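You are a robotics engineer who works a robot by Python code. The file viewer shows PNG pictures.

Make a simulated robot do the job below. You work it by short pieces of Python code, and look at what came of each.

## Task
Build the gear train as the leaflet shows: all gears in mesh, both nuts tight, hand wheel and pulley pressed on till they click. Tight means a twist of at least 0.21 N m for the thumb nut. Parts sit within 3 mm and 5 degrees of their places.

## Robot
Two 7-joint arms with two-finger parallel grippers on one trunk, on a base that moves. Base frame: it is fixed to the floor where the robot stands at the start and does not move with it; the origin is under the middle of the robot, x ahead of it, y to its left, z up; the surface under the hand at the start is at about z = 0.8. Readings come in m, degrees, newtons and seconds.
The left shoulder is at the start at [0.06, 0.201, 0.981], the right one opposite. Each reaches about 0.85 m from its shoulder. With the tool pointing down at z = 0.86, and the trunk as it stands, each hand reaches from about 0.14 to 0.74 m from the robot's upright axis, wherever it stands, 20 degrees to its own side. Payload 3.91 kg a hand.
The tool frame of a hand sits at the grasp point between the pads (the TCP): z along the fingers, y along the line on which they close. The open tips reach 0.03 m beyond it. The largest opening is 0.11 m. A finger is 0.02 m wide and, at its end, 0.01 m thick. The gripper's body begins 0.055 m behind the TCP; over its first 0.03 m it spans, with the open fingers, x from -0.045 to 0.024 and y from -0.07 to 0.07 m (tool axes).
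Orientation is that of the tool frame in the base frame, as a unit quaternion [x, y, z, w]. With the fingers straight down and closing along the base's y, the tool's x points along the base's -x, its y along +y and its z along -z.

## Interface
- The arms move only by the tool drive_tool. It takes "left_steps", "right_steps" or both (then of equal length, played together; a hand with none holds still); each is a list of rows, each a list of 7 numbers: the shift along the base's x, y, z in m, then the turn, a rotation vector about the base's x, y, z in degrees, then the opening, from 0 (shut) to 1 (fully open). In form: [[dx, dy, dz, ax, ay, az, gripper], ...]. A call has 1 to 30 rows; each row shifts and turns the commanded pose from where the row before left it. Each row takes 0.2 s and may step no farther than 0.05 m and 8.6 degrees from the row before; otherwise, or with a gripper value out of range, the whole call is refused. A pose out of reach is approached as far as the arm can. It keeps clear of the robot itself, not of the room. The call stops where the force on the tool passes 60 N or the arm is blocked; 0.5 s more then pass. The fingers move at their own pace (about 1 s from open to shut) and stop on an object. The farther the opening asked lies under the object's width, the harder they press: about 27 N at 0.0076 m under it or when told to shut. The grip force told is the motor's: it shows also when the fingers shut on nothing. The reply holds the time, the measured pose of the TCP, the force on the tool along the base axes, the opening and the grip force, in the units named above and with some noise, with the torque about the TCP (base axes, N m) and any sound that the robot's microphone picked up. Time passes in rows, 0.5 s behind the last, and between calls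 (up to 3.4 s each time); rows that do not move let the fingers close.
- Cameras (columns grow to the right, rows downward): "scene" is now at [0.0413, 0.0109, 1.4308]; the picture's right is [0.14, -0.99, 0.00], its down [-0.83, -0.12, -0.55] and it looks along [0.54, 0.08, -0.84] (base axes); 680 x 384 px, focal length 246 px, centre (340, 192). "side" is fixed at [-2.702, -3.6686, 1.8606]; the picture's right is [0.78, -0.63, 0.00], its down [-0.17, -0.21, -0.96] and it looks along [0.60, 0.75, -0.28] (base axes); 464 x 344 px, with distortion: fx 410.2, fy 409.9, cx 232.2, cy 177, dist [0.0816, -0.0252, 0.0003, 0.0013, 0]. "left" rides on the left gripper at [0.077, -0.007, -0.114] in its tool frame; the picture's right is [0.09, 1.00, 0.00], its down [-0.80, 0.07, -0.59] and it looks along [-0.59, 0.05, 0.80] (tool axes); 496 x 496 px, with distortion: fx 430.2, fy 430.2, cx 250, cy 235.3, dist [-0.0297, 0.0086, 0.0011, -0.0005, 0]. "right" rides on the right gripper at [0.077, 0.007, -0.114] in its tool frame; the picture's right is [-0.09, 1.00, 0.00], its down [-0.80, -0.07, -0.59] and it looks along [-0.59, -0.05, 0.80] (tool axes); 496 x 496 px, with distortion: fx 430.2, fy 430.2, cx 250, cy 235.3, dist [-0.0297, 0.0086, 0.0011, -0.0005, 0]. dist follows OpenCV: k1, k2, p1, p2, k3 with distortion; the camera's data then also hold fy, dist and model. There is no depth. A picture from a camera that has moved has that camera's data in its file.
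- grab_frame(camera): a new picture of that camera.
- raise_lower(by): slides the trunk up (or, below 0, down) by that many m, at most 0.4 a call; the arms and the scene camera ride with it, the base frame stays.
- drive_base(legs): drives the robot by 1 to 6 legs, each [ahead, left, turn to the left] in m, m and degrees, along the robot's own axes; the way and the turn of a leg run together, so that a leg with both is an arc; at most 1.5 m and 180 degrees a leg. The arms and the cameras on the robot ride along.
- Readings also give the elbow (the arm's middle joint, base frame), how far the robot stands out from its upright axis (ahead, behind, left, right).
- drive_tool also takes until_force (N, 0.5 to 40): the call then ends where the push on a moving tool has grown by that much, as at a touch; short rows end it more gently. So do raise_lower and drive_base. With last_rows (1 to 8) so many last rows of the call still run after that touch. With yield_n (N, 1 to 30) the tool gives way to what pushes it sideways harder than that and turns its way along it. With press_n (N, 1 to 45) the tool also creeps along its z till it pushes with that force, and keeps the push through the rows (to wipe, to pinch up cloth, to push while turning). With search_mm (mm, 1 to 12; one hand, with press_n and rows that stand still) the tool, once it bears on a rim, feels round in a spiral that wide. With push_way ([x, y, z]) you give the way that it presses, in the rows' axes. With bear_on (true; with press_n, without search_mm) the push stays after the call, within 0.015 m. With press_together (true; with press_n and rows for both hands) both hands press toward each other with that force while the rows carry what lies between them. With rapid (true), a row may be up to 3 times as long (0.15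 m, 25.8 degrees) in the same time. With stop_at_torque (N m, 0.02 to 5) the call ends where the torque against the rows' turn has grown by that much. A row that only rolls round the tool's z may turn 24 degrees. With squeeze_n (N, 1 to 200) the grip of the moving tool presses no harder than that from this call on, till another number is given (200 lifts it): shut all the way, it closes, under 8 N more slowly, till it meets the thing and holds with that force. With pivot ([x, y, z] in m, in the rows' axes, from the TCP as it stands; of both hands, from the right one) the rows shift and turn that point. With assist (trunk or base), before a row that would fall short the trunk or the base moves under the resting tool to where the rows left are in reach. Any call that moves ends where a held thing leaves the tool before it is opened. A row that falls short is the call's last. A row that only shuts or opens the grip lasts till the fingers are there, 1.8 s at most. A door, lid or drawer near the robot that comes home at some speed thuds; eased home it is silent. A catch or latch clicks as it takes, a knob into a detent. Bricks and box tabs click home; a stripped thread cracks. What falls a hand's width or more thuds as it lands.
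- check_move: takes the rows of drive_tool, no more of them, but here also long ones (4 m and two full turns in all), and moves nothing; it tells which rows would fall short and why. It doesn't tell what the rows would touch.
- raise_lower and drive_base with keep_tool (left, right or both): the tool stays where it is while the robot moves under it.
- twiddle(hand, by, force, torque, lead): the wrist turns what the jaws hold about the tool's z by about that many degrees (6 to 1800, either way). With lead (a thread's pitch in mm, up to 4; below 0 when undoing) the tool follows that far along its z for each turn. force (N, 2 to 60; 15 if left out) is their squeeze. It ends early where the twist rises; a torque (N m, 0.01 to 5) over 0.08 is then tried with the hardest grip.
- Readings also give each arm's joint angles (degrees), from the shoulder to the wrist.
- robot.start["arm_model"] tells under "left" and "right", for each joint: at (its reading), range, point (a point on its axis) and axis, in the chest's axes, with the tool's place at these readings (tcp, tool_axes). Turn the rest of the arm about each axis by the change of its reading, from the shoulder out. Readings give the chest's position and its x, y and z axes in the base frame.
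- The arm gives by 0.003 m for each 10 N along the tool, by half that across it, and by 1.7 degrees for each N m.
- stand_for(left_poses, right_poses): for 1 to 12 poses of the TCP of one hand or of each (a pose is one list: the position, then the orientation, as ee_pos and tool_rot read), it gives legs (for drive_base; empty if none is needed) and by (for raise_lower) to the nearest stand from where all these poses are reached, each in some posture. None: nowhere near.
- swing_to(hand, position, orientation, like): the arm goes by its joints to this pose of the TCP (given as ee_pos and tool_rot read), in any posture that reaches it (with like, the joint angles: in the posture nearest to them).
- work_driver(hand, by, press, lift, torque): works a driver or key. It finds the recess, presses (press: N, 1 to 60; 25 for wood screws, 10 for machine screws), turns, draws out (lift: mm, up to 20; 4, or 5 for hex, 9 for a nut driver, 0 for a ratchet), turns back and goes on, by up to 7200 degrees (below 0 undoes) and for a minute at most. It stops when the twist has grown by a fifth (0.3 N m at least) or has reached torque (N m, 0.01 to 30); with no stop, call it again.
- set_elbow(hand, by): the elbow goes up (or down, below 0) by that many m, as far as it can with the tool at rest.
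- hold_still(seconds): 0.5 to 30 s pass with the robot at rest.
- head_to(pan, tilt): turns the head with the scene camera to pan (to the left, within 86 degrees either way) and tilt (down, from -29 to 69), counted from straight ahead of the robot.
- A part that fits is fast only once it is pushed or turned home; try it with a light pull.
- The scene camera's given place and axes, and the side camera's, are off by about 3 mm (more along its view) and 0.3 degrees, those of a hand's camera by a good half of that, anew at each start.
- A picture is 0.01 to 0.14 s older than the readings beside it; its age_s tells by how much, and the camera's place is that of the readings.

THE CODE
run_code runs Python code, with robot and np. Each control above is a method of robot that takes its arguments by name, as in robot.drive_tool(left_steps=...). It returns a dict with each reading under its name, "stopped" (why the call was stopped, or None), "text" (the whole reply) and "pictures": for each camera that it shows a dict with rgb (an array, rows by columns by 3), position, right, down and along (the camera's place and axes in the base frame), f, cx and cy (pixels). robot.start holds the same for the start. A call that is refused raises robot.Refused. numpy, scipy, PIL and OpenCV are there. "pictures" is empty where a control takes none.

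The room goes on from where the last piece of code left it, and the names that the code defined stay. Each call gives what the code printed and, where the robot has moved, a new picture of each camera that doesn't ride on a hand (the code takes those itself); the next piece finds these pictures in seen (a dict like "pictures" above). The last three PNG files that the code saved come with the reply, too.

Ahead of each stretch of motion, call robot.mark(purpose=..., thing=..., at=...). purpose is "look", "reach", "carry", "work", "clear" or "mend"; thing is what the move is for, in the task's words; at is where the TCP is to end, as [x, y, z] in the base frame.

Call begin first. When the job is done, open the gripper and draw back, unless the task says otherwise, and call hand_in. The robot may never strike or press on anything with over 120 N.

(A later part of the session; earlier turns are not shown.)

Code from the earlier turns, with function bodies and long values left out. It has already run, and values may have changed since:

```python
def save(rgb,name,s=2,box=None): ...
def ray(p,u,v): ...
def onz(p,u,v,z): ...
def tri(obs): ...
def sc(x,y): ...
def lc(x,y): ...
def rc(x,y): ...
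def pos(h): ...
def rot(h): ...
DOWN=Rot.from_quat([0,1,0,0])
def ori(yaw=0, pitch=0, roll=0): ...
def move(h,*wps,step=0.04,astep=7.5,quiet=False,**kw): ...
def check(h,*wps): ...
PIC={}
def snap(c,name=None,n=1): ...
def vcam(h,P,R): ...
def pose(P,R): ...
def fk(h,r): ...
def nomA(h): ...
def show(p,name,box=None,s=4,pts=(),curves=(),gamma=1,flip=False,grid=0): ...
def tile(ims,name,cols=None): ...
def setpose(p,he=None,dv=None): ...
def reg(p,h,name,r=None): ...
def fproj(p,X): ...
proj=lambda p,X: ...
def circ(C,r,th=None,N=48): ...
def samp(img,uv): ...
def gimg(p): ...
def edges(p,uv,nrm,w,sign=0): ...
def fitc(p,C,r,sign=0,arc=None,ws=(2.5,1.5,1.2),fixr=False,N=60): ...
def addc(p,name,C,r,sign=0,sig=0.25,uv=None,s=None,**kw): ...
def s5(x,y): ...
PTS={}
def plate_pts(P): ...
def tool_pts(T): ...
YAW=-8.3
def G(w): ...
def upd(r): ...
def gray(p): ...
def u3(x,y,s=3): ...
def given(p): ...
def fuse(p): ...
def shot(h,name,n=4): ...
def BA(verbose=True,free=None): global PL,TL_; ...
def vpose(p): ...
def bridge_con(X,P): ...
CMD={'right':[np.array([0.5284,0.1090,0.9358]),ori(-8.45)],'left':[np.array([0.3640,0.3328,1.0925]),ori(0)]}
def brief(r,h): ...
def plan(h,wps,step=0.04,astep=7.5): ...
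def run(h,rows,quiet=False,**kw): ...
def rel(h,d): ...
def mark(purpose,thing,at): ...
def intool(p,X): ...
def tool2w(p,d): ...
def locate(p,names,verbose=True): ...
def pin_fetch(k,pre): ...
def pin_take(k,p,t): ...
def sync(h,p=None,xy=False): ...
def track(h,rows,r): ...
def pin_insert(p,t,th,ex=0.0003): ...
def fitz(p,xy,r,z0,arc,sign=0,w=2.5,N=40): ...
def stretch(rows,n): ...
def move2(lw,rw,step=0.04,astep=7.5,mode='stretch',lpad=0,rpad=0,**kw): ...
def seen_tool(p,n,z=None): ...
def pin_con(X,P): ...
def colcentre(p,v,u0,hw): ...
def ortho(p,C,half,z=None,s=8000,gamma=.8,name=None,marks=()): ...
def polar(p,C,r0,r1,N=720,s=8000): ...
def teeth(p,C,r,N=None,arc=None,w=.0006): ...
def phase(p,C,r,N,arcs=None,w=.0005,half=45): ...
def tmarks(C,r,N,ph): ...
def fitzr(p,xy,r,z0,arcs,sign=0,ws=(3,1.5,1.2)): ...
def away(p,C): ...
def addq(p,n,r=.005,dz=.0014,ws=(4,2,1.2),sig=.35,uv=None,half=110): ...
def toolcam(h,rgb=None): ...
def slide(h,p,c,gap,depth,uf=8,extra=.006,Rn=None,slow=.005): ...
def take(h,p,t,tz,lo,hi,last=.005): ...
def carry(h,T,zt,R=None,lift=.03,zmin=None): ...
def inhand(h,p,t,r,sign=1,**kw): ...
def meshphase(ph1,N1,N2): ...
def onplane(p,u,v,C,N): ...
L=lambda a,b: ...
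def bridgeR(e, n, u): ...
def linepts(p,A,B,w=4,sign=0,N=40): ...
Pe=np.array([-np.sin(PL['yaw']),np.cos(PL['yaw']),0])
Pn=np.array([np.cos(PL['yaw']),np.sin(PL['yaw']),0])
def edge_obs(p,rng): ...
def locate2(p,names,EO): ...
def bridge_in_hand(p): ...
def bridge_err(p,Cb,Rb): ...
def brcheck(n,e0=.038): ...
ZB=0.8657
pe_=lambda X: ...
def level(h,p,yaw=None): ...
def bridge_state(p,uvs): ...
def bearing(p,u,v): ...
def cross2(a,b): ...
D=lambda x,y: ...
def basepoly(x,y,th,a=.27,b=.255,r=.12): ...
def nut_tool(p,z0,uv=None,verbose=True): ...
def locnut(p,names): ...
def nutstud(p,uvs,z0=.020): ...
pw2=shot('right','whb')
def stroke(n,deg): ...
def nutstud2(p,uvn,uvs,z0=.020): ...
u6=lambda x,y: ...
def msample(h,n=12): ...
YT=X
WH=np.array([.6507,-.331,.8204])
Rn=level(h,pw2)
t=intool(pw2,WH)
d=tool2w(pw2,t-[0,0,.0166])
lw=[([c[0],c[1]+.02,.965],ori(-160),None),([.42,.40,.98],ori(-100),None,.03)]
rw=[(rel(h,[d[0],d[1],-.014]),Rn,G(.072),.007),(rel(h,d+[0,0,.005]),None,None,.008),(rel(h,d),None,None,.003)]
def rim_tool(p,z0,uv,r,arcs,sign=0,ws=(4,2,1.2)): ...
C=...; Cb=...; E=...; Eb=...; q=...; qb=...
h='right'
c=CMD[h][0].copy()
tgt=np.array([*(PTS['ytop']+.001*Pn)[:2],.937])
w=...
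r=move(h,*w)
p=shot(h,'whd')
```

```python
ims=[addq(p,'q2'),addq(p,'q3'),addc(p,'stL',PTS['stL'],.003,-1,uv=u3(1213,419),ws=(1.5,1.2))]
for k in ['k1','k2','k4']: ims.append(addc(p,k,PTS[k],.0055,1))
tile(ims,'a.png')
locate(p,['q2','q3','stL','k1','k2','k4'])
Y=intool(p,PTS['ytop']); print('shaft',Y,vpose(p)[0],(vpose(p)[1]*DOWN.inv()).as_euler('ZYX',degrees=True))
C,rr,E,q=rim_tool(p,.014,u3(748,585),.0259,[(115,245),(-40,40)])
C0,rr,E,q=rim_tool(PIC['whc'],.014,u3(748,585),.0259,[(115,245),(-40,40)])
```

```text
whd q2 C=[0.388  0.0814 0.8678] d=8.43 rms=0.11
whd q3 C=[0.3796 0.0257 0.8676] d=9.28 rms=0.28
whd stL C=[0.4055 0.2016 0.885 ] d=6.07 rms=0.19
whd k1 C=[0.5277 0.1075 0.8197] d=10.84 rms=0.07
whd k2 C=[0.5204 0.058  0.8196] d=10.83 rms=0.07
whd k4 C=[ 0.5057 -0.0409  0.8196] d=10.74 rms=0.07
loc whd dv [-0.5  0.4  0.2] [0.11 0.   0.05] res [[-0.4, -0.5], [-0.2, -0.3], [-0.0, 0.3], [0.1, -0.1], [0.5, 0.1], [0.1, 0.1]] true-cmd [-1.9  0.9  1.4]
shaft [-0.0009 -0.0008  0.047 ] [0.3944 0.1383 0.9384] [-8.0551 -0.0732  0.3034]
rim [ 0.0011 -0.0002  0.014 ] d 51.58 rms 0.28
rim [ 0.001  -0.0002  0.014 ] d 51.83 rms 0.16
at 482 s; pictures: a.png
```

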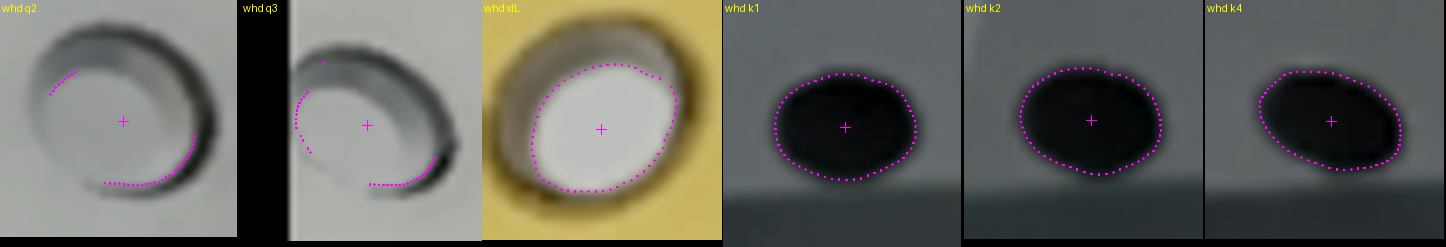

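```python
want=PTS['ytop']+.001*Pn+.0002*Pe; d=(want-vpose(p)[0])*[1,1,0]; print(d)
sync(h,p); Rn=level(h,p)
mark('carry','hand wheel',rel(h,d+[0,0,-.02]))
z0=CMD[h][0][2]
r=move(h,(rel(h,d+[0,0,-.005]),Rn,None,.003),(rel(h,d+[0,0,-.030]),None,None,.002),until_force=8)
print('travel',z0-CMD[h][0][2],'bottom z',CMD[h][0][2]-.0375)
p=shot(h,'whe'); show(p,'a.png',(0,0,496,320),3,gamma=.7)
C,rr,E,q=rim_tool(p,.014,u3(748,585),.0259,[(115,245),(-40,40)])
```

```text
[ 0.0019 -0.0007 -0.    ]
t=485.3 right p=[0.3963 0.1371 0.915 ] -cmd=[-1.9  0.4  0.1] ypr=[-8.1 -0.  -0.3] F=[-0.1, 0.4, -0.1] M=[0.05, 0.01, -0.01] gap=0.0503 gf=26.8 stop=stopped in row 14 (right hand): the force on the tool changed by as much as was asked; the commanded pose now lies on the row's line, as far along as the tool got
   > heard: snap
   > stopped in row 14 (right hand): the force on the tool changed by as much as was asked; the commanded pose now lies on the row's line, as far along as the tool got
travel 0.023461538461538423 bottom z 0.8774336149239663
rim [ 0.001  -0.0002  0.014 ] d 51.81 rms 0.2
at 485 s; pictures: scene, side, a.png
```

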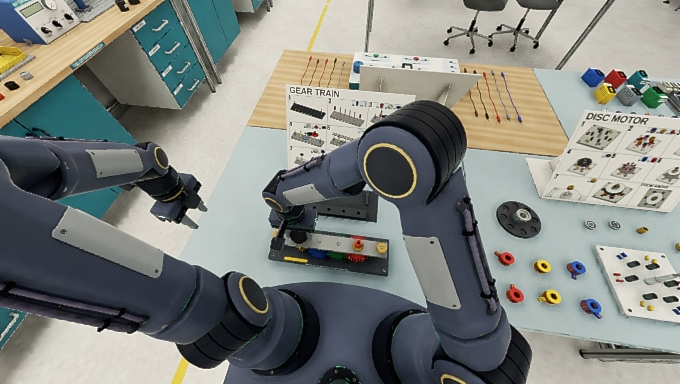

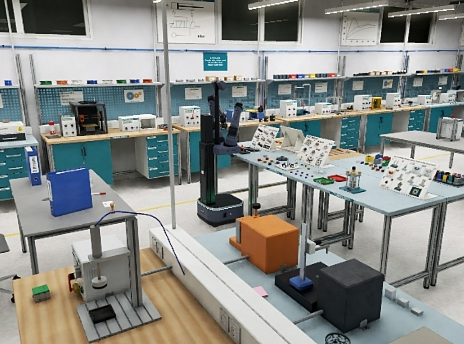

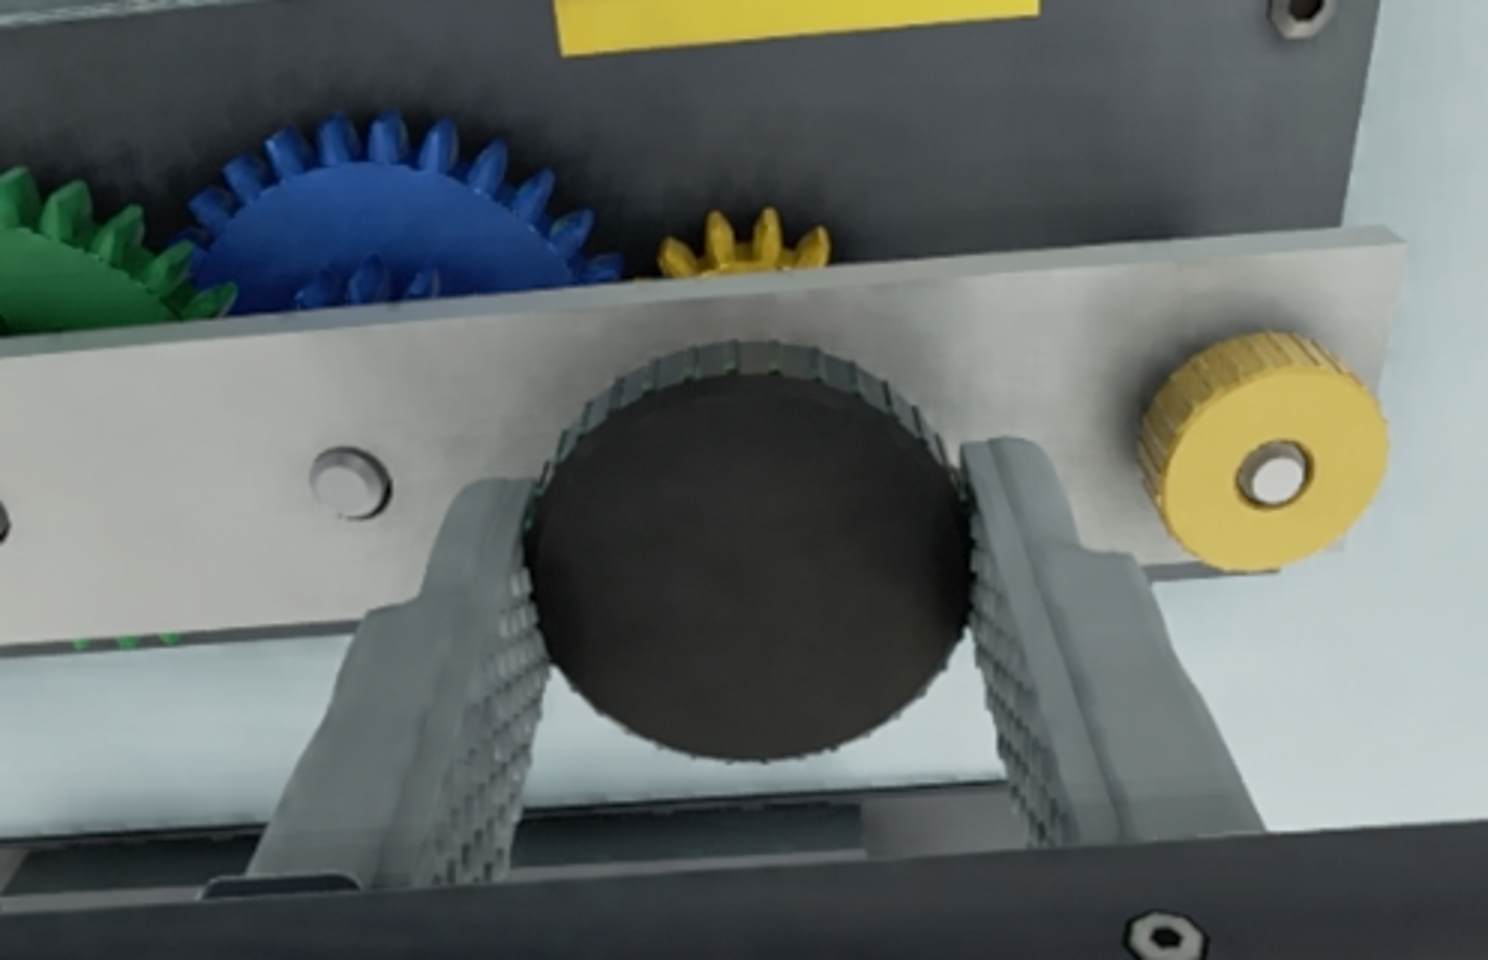

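```python
mark('work','hand wheel',CMD[h][0])
z0=CMD[h][0][2]; zr0=pos(h)[2]
r=move(h,(rel(h,[0,0,-.008]),None,None,.002),until_force=16); print('further',round(z0-CMD[h][0][2],4))
pa=shot(h,'whf')
r=move(h,(rel(h,[0,0,.003]),None,None,.0015),until_force=4); print('lifted to',round(pos(h)[2]-zr0,4))
pb=shot(h,'whg')
tile([show(q,None,(195,55,305,125),6,gamma=.7,grid=10) for q in (pa,pb)],'a.png')
for q in (pa,pb): rim_tool(q,.014,u3(748,585),.0259,[(115,245),(-40,40)])
def shift(pa,pb,box):
    import cv2
    A=np.asarray(pa['rgb']).astype(np.float32)[box[1]:box[3],box[0]:box[2]].mean(2); B=np.asarray(pb['rgb']).astype(np.float32)[box[1]:box[3],box[0]:box[2]].mean(2)
    W=np.eye(2,3,dtype=np.float32); cc,W=cv2.findTransformECC(A,B,W,cv2.MOTION_TRANSLATION,(3,100,1e-5),None,1); return W[:,2].round(2),round(cc,3)
print('yellow teeth',shift(pa,pb,(215,62,280,84)),'blue teeth',shift(pa,pb,(100,30,170,58)),'nut',shift(pa,pb,(400,135,450,180)))
```

```text
t=486.7 right p=[0.3964 0.1373 0.915 ] -cmd=[-1.8  0.6  0.1] ypr=[-8.1 -0.  -0.3] F=[-0.2, 0.7, -1.1] M=[0.03, 0.05, -0.01] gap=0.0503 gf=27.1 stop=stopped in row 4 (right hand): the force on the tool changed by as much as was asked; the commanded pose now lies on the row's line, as far along as the tool got
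   > stopped in row 4 (right hand): the force on the tool changed by as much as was asked; the commanded pose now lies on the row's line, as far along as the tool got
further 0.0
t=487.4 right p=[0.3967 0.1379 0.9182] -cmd=[-1.5  1.2  0.3] ypr=[-8.1 -0.  -0.3] F=[-0.3, 1.0, -1.1] M=[0.01, 0.06, -0.02] gap=0.0503 gf=26.8 stop=None
lifted to 0.0032
rim [ 0.001  -0.0002  0.014 ] d 51.81 rms 0.2
rim [ 0.001  -0.0002  0.014 ] d 51.79 rms 0.21
yellow teeth (array([-0.02, -0.25], dtype=float32), 0.989) blue teeth (array([ 1.61, -1.41], dtype=float32), 0.955) nut (array([-1.22, -2.8 ], dtype=float32), 0.976)
at 487 s; pictures: scene, side, a.png
```

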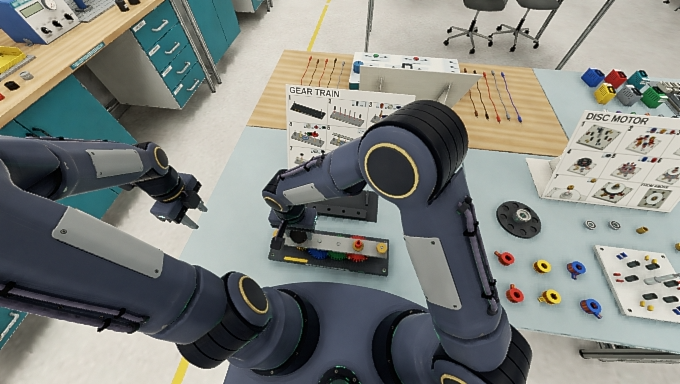

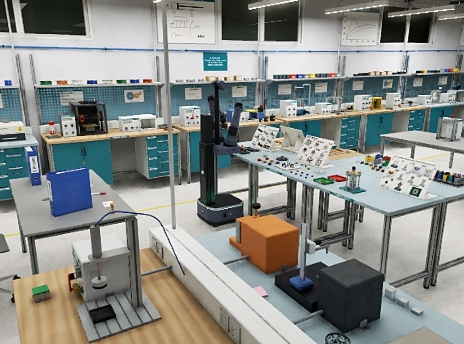

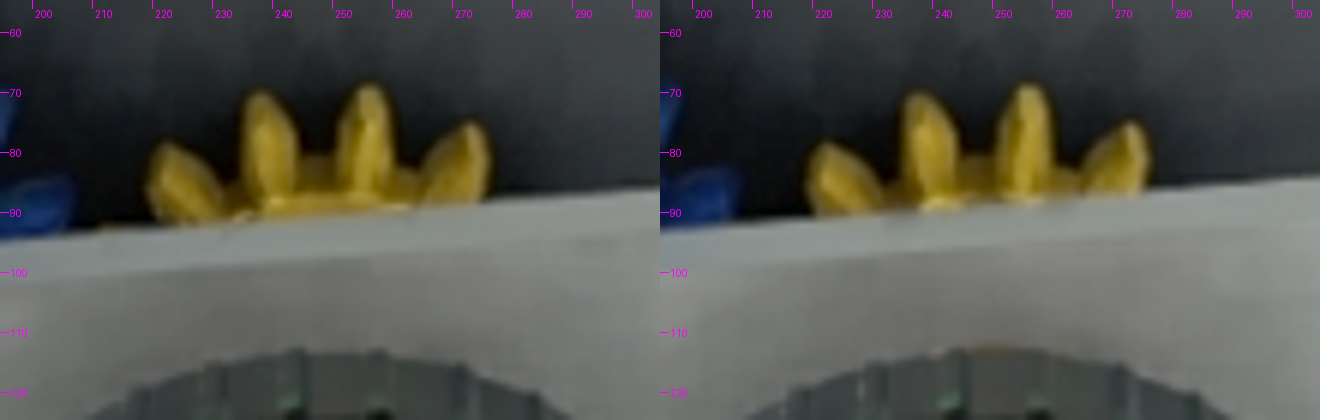

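```python
r=move(h,(rel(h,[0,0,-.006]),None,None,.002),until_force=4); print('back to',round(pos(h)[2]-zr0,4))
assert abs(pos(h)[2]-zr0)<.001
PU=np.array([.4285,-.3645,.82]); c=CMD[h][0].copy()
mark('clear','hand wheel',[c[0],c[1],.95])
r=move(h,(None,None,G(.062)),([c[0],c[1],.95],None,None,.018),quiet=True)
pc=shot(h,'whh')
mark('reach','pulley',[*PU[:2],.87])
c=CMD[h][0].copy(); sync(h,None,True)
w=[([c[0]-.002,c[1]-.03,.965],None,G(.075)),([.40,-.20,.955],ori(YAW),None),([PU[0]-.003,PU[1]+.015,.895],None,None,.035),([*PU[:2],.87],None,None,.015)]
r=move(h,*w)
p=shot(h,'pua'); show(p,'a.png',(0,0,496,300),3,pts=[proj(p,PU)]); show(pc,'b.png',(0,0,496,300),2.5,gamma=.7)
```

```text
t=488.5 right p=[0.3963 0.1394 0.9155] -cmd=[-1.9  2.7  0.1] ypr=[-8.3 -0.1 -0.3] F=[0.1, 0.3, -0.7] M=[0.03, 0.01, 0.04] gap=0.0503 gf=26.9 stop=stopped in row 3 (right hand): the force on the tool changed by as much as was asked; the commanded pose now lies on the row's line, as far along as the tool got
   > stopped in row 3 (right hand): the force on the tool changed by as much as was asked; the commanded pose now lies on the row's line, as far along as the tool got
back to 0.0005
t=494.5 right p=[ 0.4279 -0.3647  0.8697] -cmd=[-0.6 -0.2 -0.3] ypr=[-8.7 -0.  -0.3] F=[-0.8, 0.8, 0.5] M=[0.02, 0.0, 0.03] gap=0.0753 gf=0.1 stop=None
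at 495 s; pictures: scene, side, a.png, b.png
```

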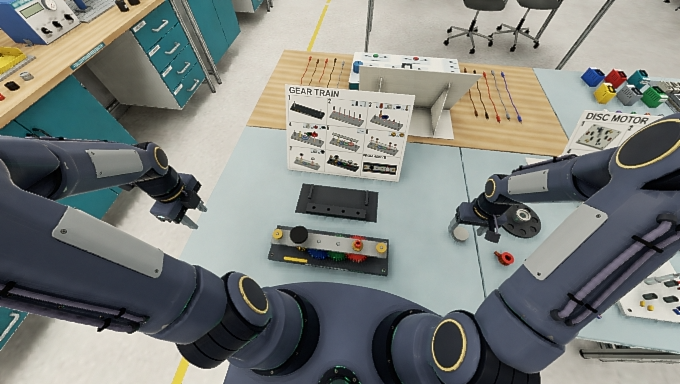

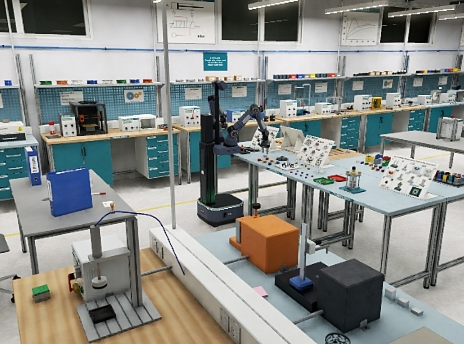

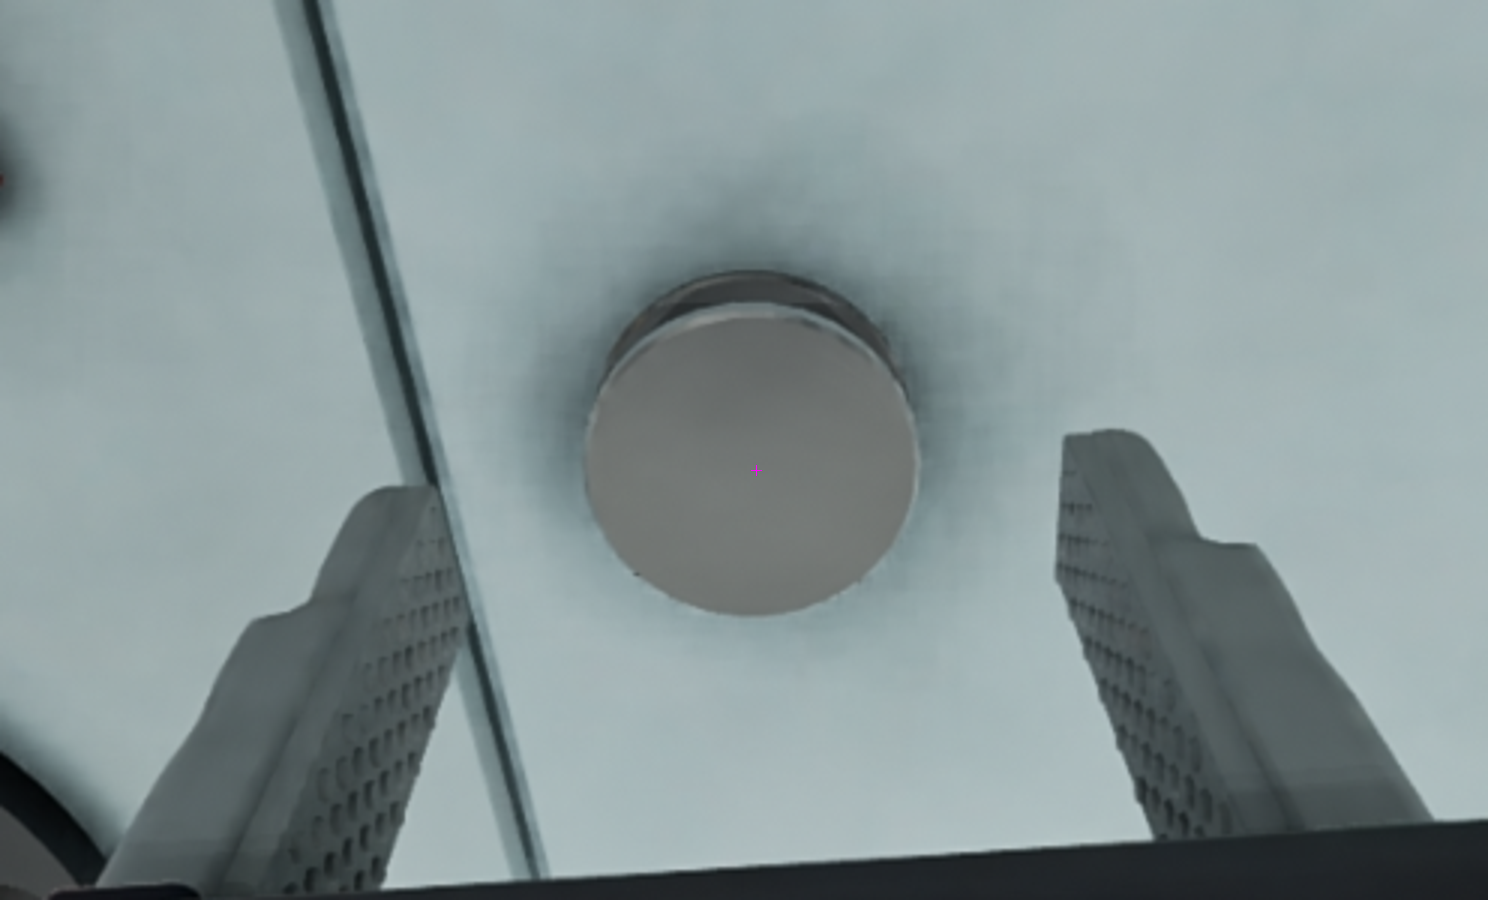

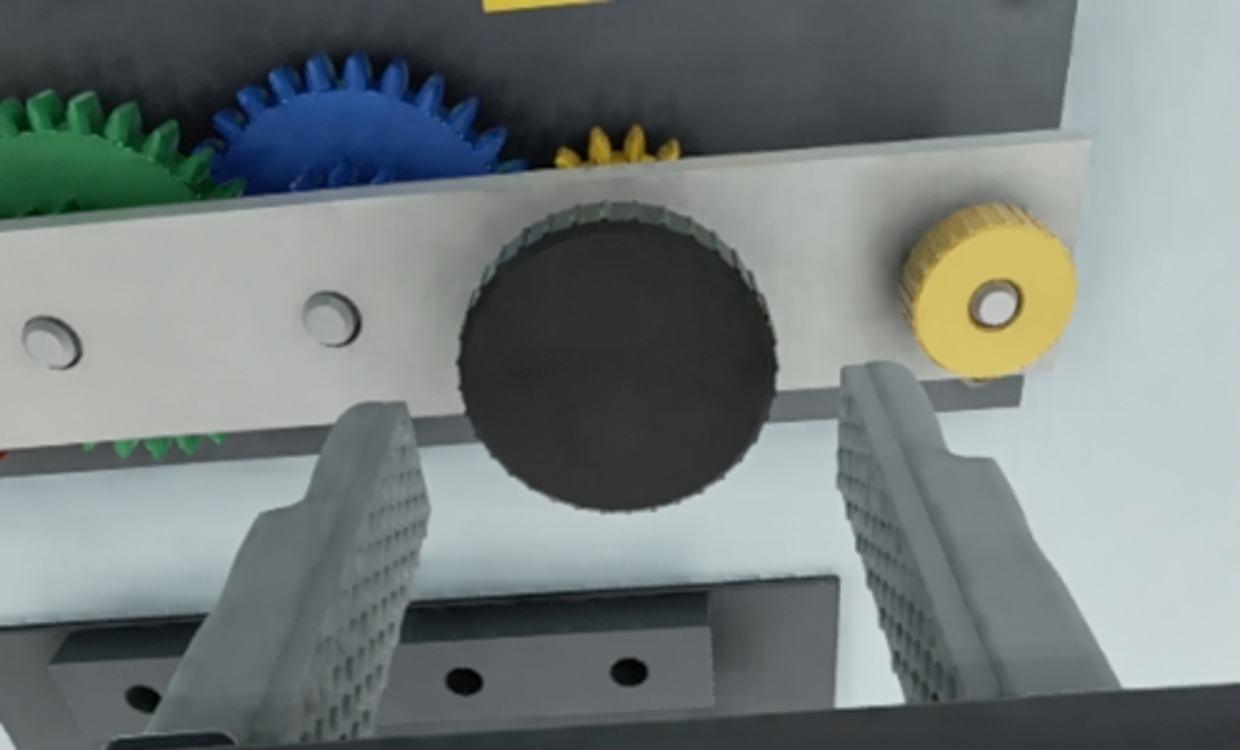

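```python
zt=vpose(p)[0][2]; print(vpose(p)[0])
for z in (.818,.820,.822,.824):
    C,rr,E,q=rim_tool(p,zt-z,u3(753,474),.023,[(110,250),(-40,40)],ws=(2,1.5,1.2)); 
    zb=fitz(q,C[:2],rr,zt-.803,(-35,35),0,w=3); print('  top',z,'lower flange bottom edge z',round(zt-zb,4), 'world',vpose(p)[0]+tool2w(p,C))
    if z==.822: Ck,Ek,rk,zbk=C,E,rr,zb
c=proj(q,Ck)
for k,uv in [('S1',(491.0,210.8)),('S7',(460.6,233.4))]: print(k,tri([(p,*c),(PIC[k],*uv)]))
show(q,'a.png',(185,80,315,215),7,[c],[Ek,fproj(q,circ([*Ck[:2],zbk],rk,np.radians(np.linspace(-60,60,20))))],gamma=.8)
```

```text
[ 0.4272 -0.3646  0.8688]
rim [-0.0034 -0.0005  0.0508] d 46.04 rms 0.16
  top 0.818 lower flange bottom edge z 0.8027 world [ 0.4304 -0.3659  0.818 ]
rim [-0.0019 -0.0004  0.0488] d 46.42 rms 0.17
  top 0.82 lower flange bottom edge z 0.8035 world [ 0.4289 -0.3656  0.82  ]
rim [-0.0003 -0.0002  0.0468] d 46.8 rms 0.17
  top 0.822 lower flange bottom edge z 0.8047 world [ 0.4274 -0.3651  0.822 ]
rim [ 0.0006 -0.0001  0.0448] d 46.22 rms 0.17
  top 0.824 lower flange bottom edge z 0.8067 world [ 0.4265 -0.3648  0.824 ]
S1 (array([ 0.4294, -0.3655,  0.8178]), [0.1, 0.1])
S7 (array([ 0.4293, -0.3655,  0.8186]), [0.3, 0.3])
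at 495 s; pictures: a.png
```

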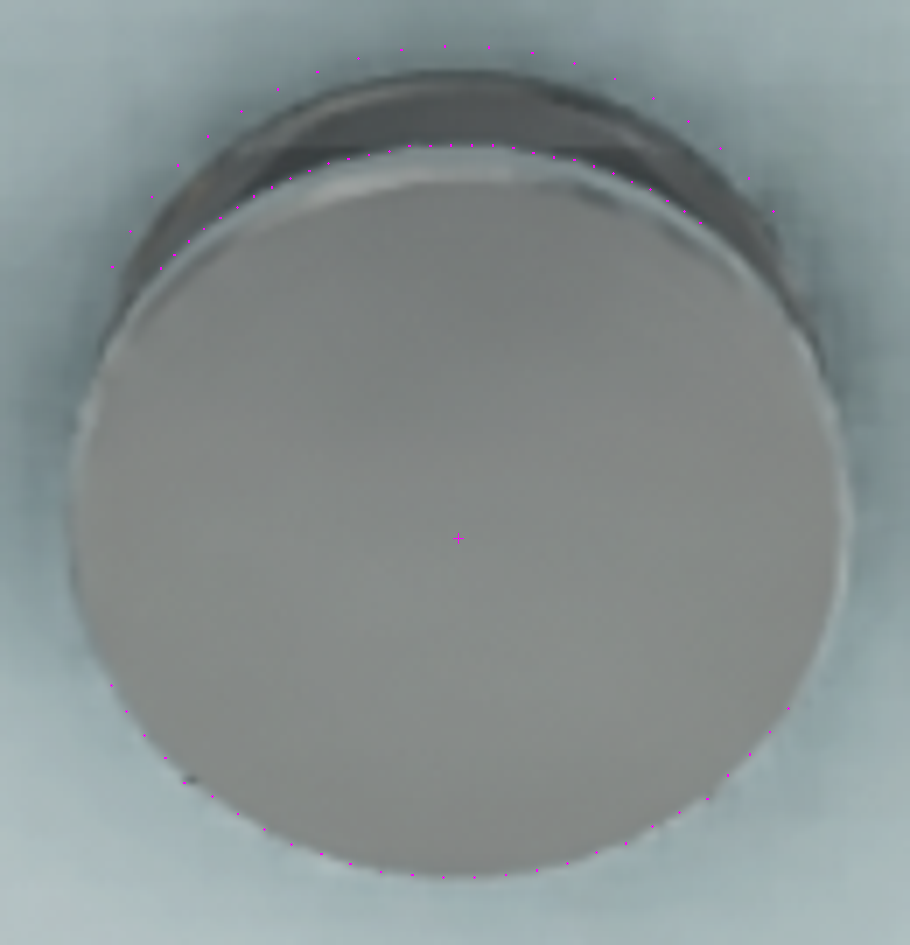

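```python
u=250.6
for z in (.816,.818,.820,.822,.824):
    far=onz(q,u,205.0,zt-z); near=onz(q,u,105.5,zt-z); R_=(near[0]-far[0])/2; cx=(near[0]+far[0])/2
    o,dd=ray(q,u,89.6); zl=zt-(o+dd*(near[0]+.0003-o[0])/dd[0])[2]
    o,dd=ray(q,u,100.4); zf=zt-(o+dd*(near[0]+.0003-o[0])/dd[0])[2]
    print(z,'D',round(2000*R_,1),'cx',round(cx,4),'flange bottom',round(zf,4),'lower flange bottom',round(zl,4))
tile([show(PIC['leaf1'],None,None,1.5)],'a.png')
```

```text
0.816 D 46.5 cx -0.0044 flange bottom 0.8109 lower flange bottom 0.7972
0.818 D 45.9 cx -0.0034 flange bottom 0.813 lower flange bottom 0.7994
0.82 D 45.3 cx -0.0024 flange bottom 0.8151 lower flange bottom 0.8016
0.822 D 44.8 cx -0.0014 flange bottom 0.8171 lower flange bottom 0.8039
0.824 D 44.2 cx -0.0004 flange bottom 0.8192 lower flange bottom 0.8061
at 495 s; pictures: a.png
```

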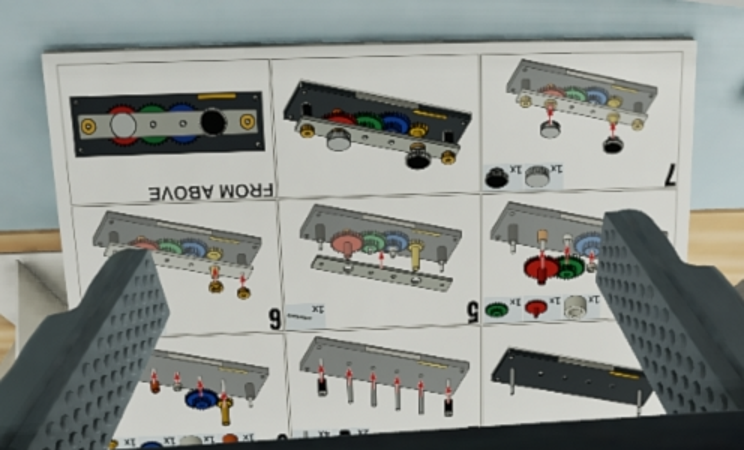

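```python
T=np.array([-.0031,-.0005,zt-.8186]); sync(h,p,True); Rn=level(h,p)
d=tool2w(p,T)+[0,0,.0144]; print(d)
mark('reach','pulley',rel(h,d))
move(h,(rel(h,[d[0],d[1],-.012]),Rn,G(.066)),(rel(h,d+[0,0,.005]),None,None,.012),(rel(h,d),None,None,.003))
r=move(h,(None,None,0)); assert .042<r['right_finger_gap']<.048
p=shot(h,'pub'); show(p,'a.png',(0,0,496,300),3); zg=vpose(p)[0][2]; print('grip z',zg)
sync(h,p,True); c=CMD[h][0].copy()
tgt=np.array([*PTS['rtop'][:2],.8917+.009+zg-.8])
mark('carry','pulley',tgt)
w=[(rel(h,[0,0,.012]),None,None),([c[0],c[1]+.005,.885],None,None,.03),([c[0]-.012,c[1]+.07,.945],None,None,.035),([tgt[0]+.004,tgt[1]-.025,.957],ori(YAW),None),([tgt[0],tgt[1],tgt[2]+.012],None,None),(tgt,None,None,.006)]
r=move(h,*w)
p=shot(h,'puc'); show(p,'b.png',(0,0,496,320),3,pts=[proj(p,PTS[k]) for k in ['sNR','sFR','stR','q2','q3','k4','k3','k2']],gamma=.8)
```

```text
[ 0.0029 -0.0012 -0.0358]
t=496.0 right p=[ 0.4298 -0.366   0.8343] -cmd=[-0.3 -0.2  1.3] ypr=[-8.7  0.1 -0.4] F=[-0.4, 1.3, -0.3] M=[-0.02, -0.02, 0.01] gap=0.0662 gf=0.0 stop=None
t=497.3 right p=[ 0.4309 -0.3646  0.8355] -cmd=[0.8 1.2 2.5] ypr=[-8.6 -0.  -0.1] F=[0.15, -0.1, 1.05] M=[0.03, -0.05, -0.03] gap=0.0465 gf=27.3 stop=None
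grip z 0.834783451243096
t=501.4 right p=[ 0.3716 -0.029   0.9345] -cmd=[ 0.2 -0.1 -1. ] ypr=[-8.1  0.2 -0. ] F=[0.3, -0.7, -0.9] M=[0.02, 0.01, 0.01] gap=0.0465 gf=26.6 stop=None
at 501 s; pictures: scene, side, a.png, b.png
```

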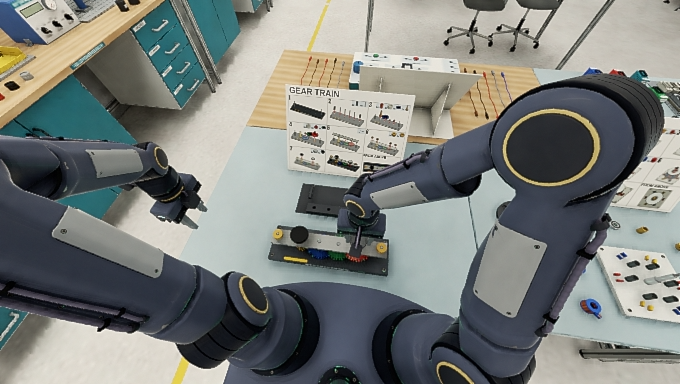

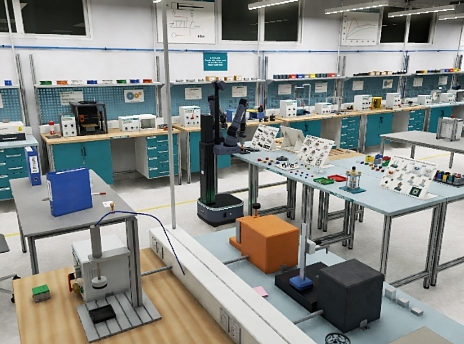

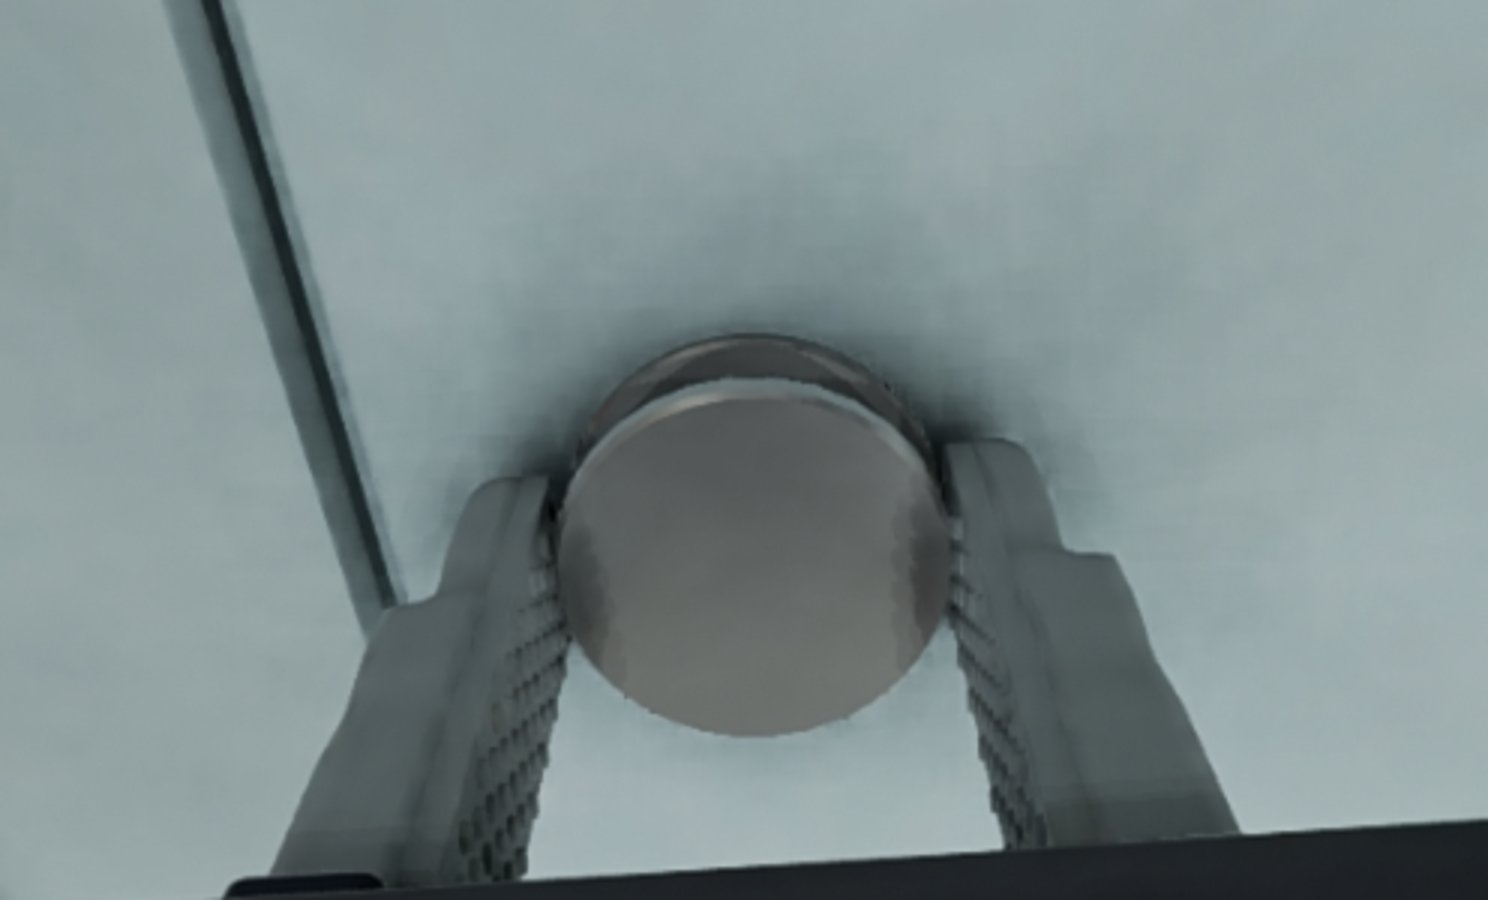

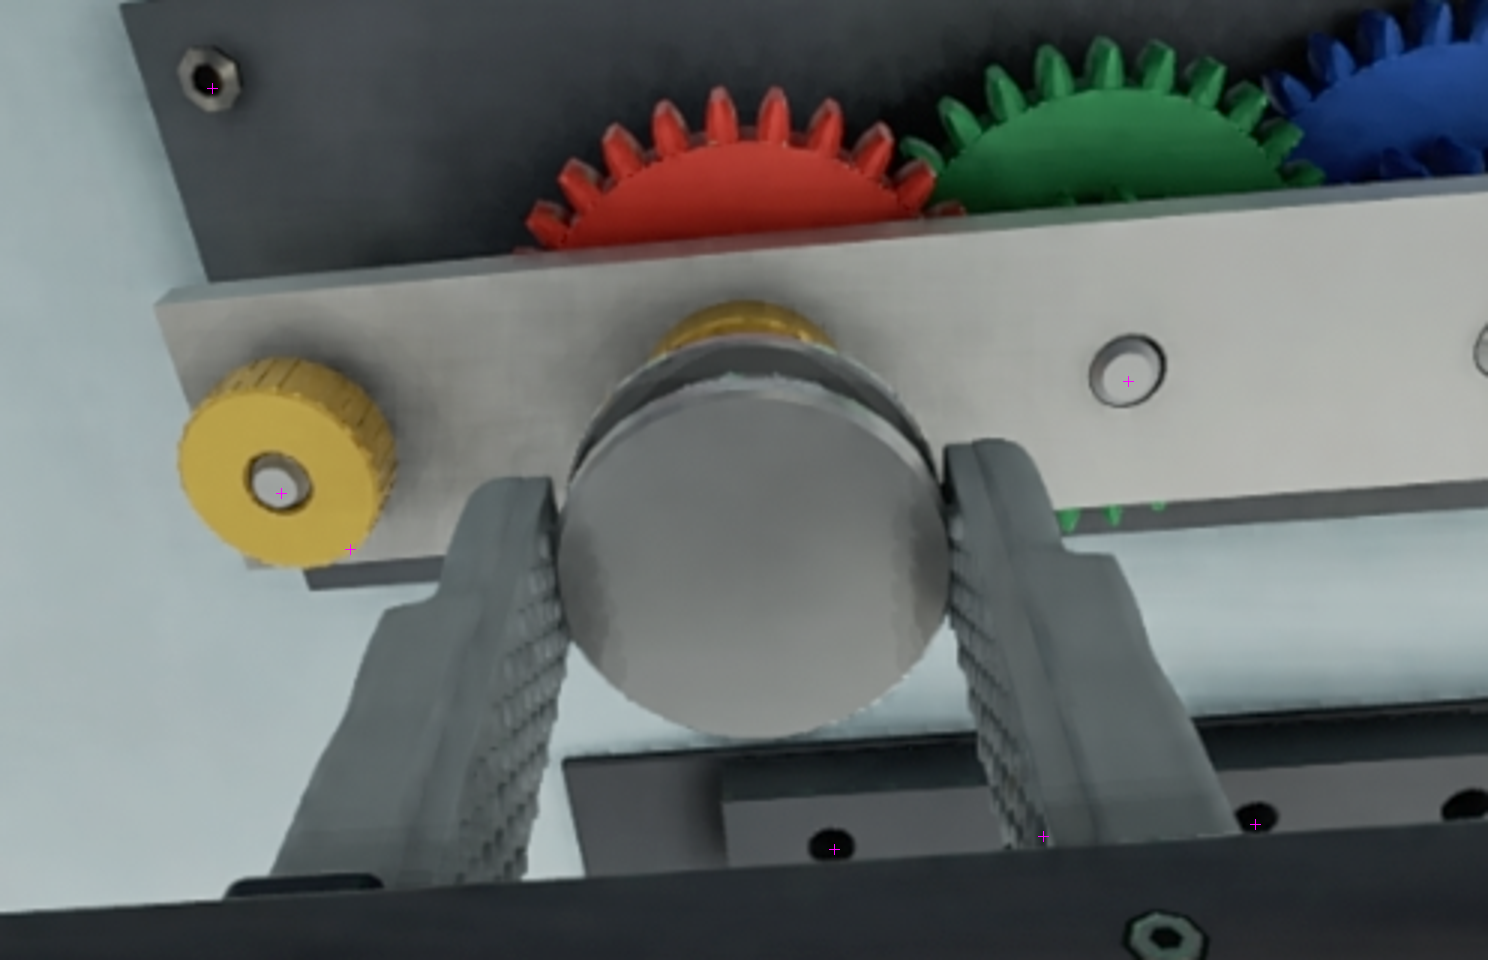

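```python
ims=[addc(p,'sNR',PTS['sNR'],.0023,1,uv=u3(207,79)),addq(p,'q3',uv=u3(1127,371)),addc(p,'stR',PTS['stR'],.003,-1,uv=u3(274,486),ws=(1.5,1.2))]
for k,uv in [('k4',u3(831,846))]: ims.append(addc(p,k,PTS[k],.0055,1,uv=uv))
tile(ims,'a.png')
locate(p,['sNR','q3','stR','k4'])
Y=intool(p,PTS['rtop']); print('shaft',Y,'pin axis',intool(p,[*PTS['h4'][:2],.8917]),vpose(p)[0],(vpose(p)[1]*DOWN.inv()).as_euler('ZYX',degrees=True))
pb_=PIC['pub']; q=toolcam('right',pb_['rgb'])
show(q,'b.png',(170,100,330,255),7,gamma=.7,grid=10)
show(p,'c.png',(170,90,330,255),7,gamma=.7,grid=10)
```

```text
puc sNR C=[ 0.3145 -0.1065  0.8218] d=4.58 rms=0.09
puc q3 C=[0.378  0.0261 0.8676] d=9.66 rms=0.06
puc stR C=[ 0.3599 -0.0952  0.885 ] d=6.06 rms=0.14
puc k4 C=[ 0.504  -0.0405  0.8196] d=10.74 rms=0.15
loc puc dv [ 1.2  0.2 -0.3] [ 0.01 -0.06  0.05] res [[-0.0, 0.0], [-0.4, 0.0], [0.1, -0.1], [0.2, 0.2]] true-cmd [ 1.1  0.3 -1.2]
shaft [ 0.001  -0.0004  0.0426] pin axis [ 0.0016 -0.0014  0.0426] [ 0.3725 -0.0286  0.9343] [-8.1653  0.1081  0.0218]
at 501 s; pictures: a.png, b.png, c.png
```

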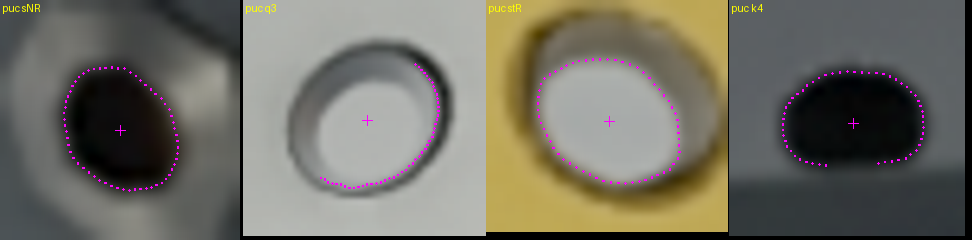

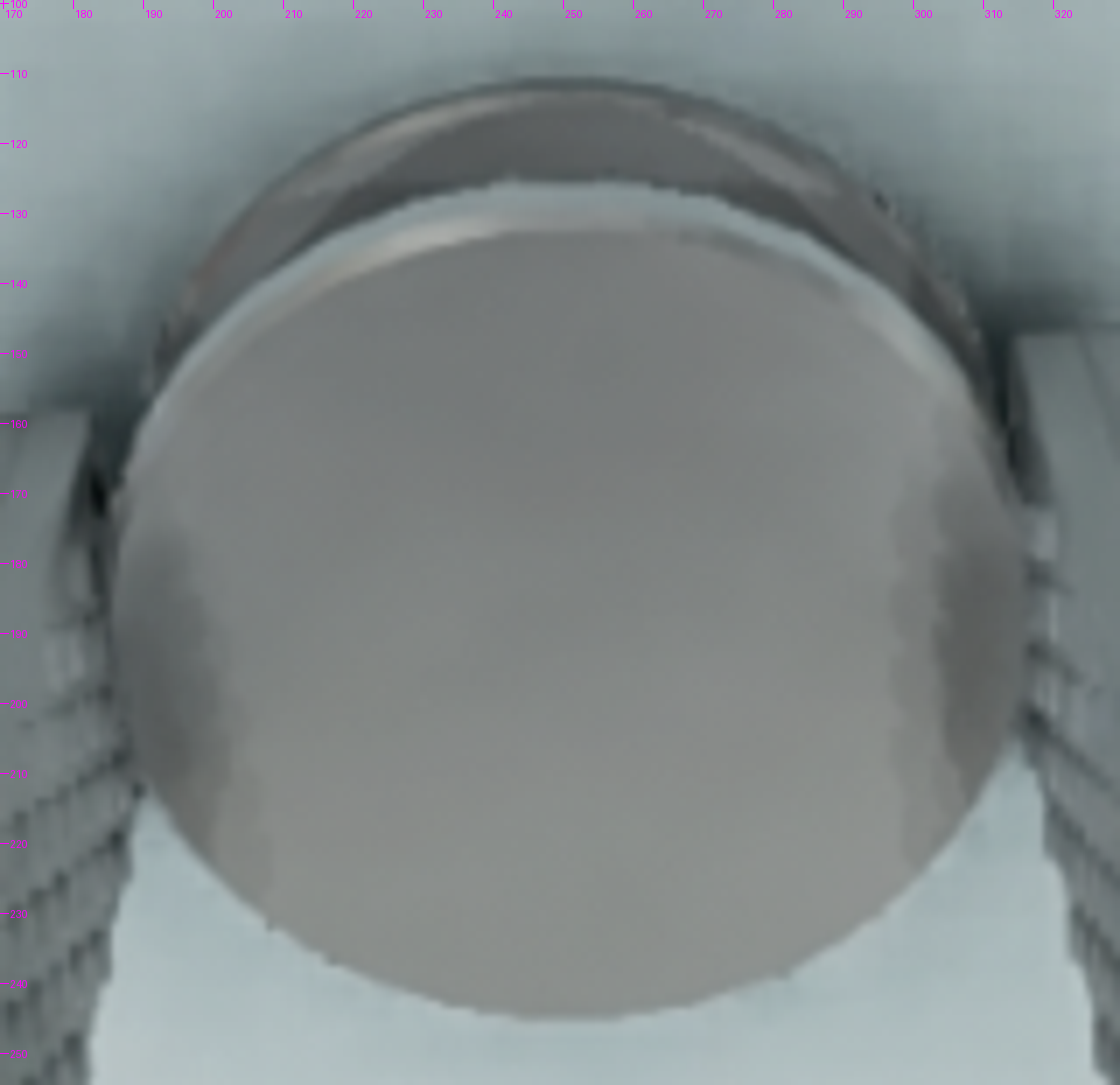

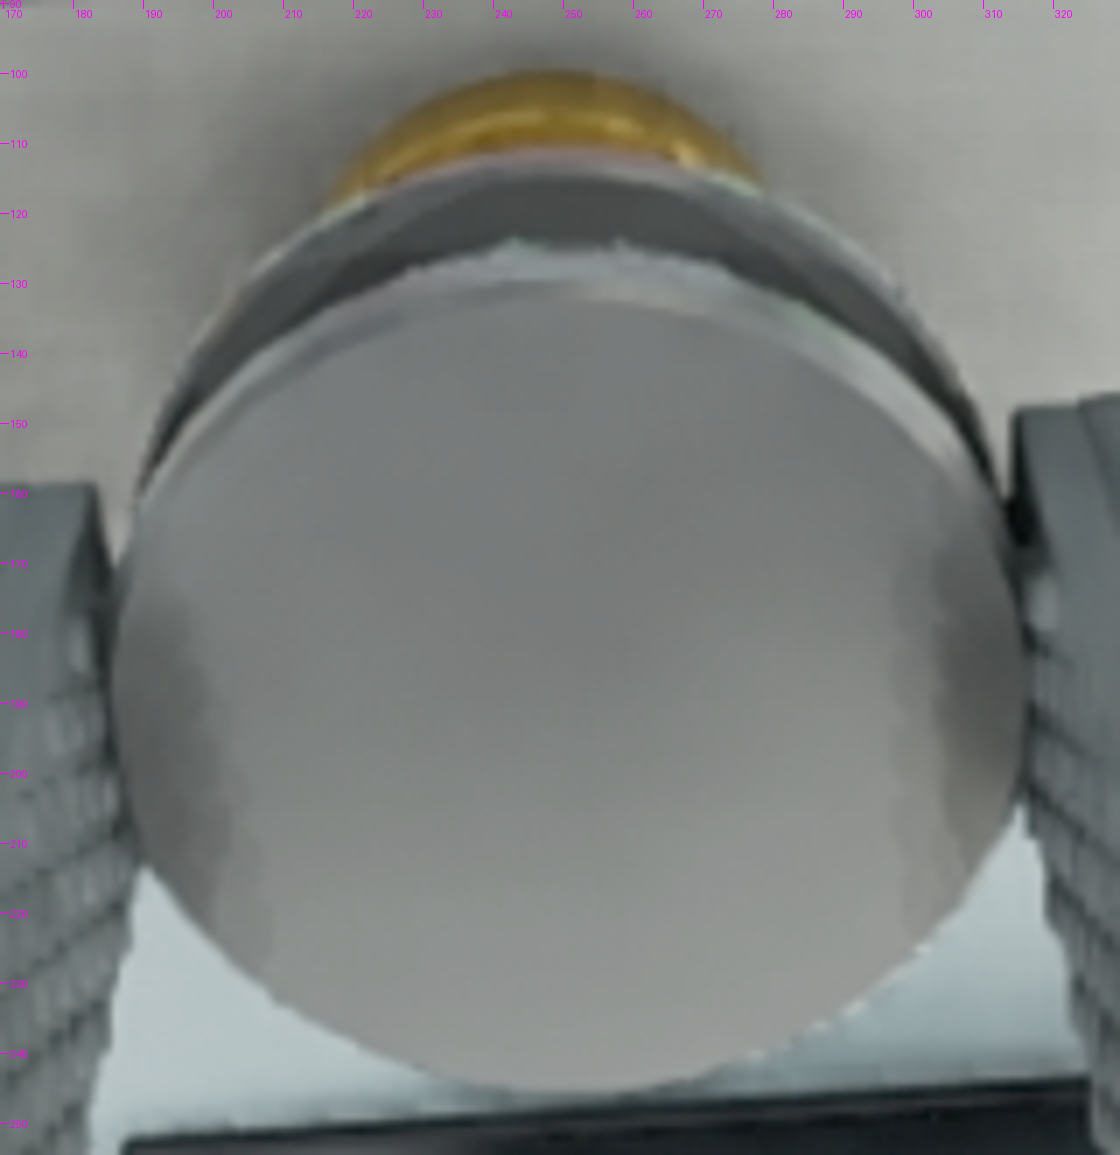

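```python
u=250.7; dz=zt-zg
for z in (.014,.016,.017,.018,.020):
    far=onz(q,u,245.4,z); near=onz(q,u,129.7,z); 
    f2=onz(q,u,205.1,z+dz); n2=onz(q,u,103.8,z+dz)
    o,dd=ray(q,u,110.3); zl=(o+dd*(near[0]-o[0])/dd[0])[2]
    L_=onz(q,185.3,187,z); R2=onz(q,316.5,185,z)
    print(z,'D',round(1e3*(near[0]-far[0]),1),'D far view',round(1e3*(n2[0]-f2[0]),1),'cx',round((near[0]+far[0])/2,4),'bottom tz',round(zl,4),'width',round(1e3*(R2[1]-L_[1]),1),'cy',round((R2[1]+L_[1])/2,4))
print('table tz',zg-.8)
# bush edge as a direct check of the target
a=away(p,PTS['h4']); Cb,rb,e,E=fitc(p,[*PTS['h4'][:2],ZB+.0005],.016,1,arc=(a+130,a+230),ws=(4,2,1.2)); print(intool(p,Cb),rb,e)
pw_=PIC['whd']; a=away(pw_,PTS['h1']); Cb,rb,e,E=fitc(pw_,[*PTS['h1'][:2],ZB+.0005],.016,1,arc=(a+130,a+230),ws=(4,2,1.2)); print(intool(pw_,Cb),rb,e)
```

```text
0.014 D 45.9 D far view 45.8 cx 0.0019 bottom tz 0.031 width 44.8 cy 0.0005
0.016 D 46.6 D far view 46.4 cx 0.0007 bottom tz 0.0333 width 45.5 cy 0.0005
0.017 D 46.9 D far view 46.7 cx 0.0001 bottom tz 0.0344 width 45.9 cy 0.0004
0.018 D 47.3 D far view 47.0 cx -0.0005 bottom tz 0.0356 width 46.2 cy 0.0004
0.02 D 48.0 D far view 47.5 cx -0.0016 bottom tz 0.0378 width 46.9 cy 0.0003
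table tz 0.03478345124309601
[-0.0002 -0.0009  0.0681] 0.016367537484824612 0.13565740355243852
[-0.0012 -0.0013  0.0722] 0.015976808898204877 0.16335019549151186
at 501 s; pictures: none, as the robot has not moved
```

```python
d=tool2w(p,[.0008,-.0007,0]); sync(h,p)
mark('carry','pulley',rel(h,d+[0,0,-.022]))
z0=CMD[h][0][2]
r=move(h,(rel(h,d+[0,0,-.004]),None,None,.004),(rel(h,d+[0,0,-.030]),None,None,.002),until_force=12)
print('travel',z0-CMD[h][0][2],'bottom z',CMD[h][0][2]-.0345)
p=shot(h,'pud'); show(p,'a.png',(0,0,496,320),3,gamma=.8)
```

```text
t=504.9 right p=[ 0.3695 -0.0305  0.9134] -cmd=[-1. -1. -0.] ypr=[-8.1  0.2 -0. ] F=[0.5, 0.3, -0.8] M=[0.01, -0.01, 0.02] gap=0.0465 gf=27.4 stop=stopped in row 15 (right hand): the force on the tool changed by as much as was asked; the commanded pose now lies on the row's line, as far along as the tool got
   > heard: snap
   > stopped in row 15 (right hand): the force on the tool changed by as much as was asked; the commanded pose now lies on the row's line, as far along as the tool got
travel 0.020898757964860848 bottom z 0.8789271719580255
at 505 s; pictures: scene, side, a.png
```

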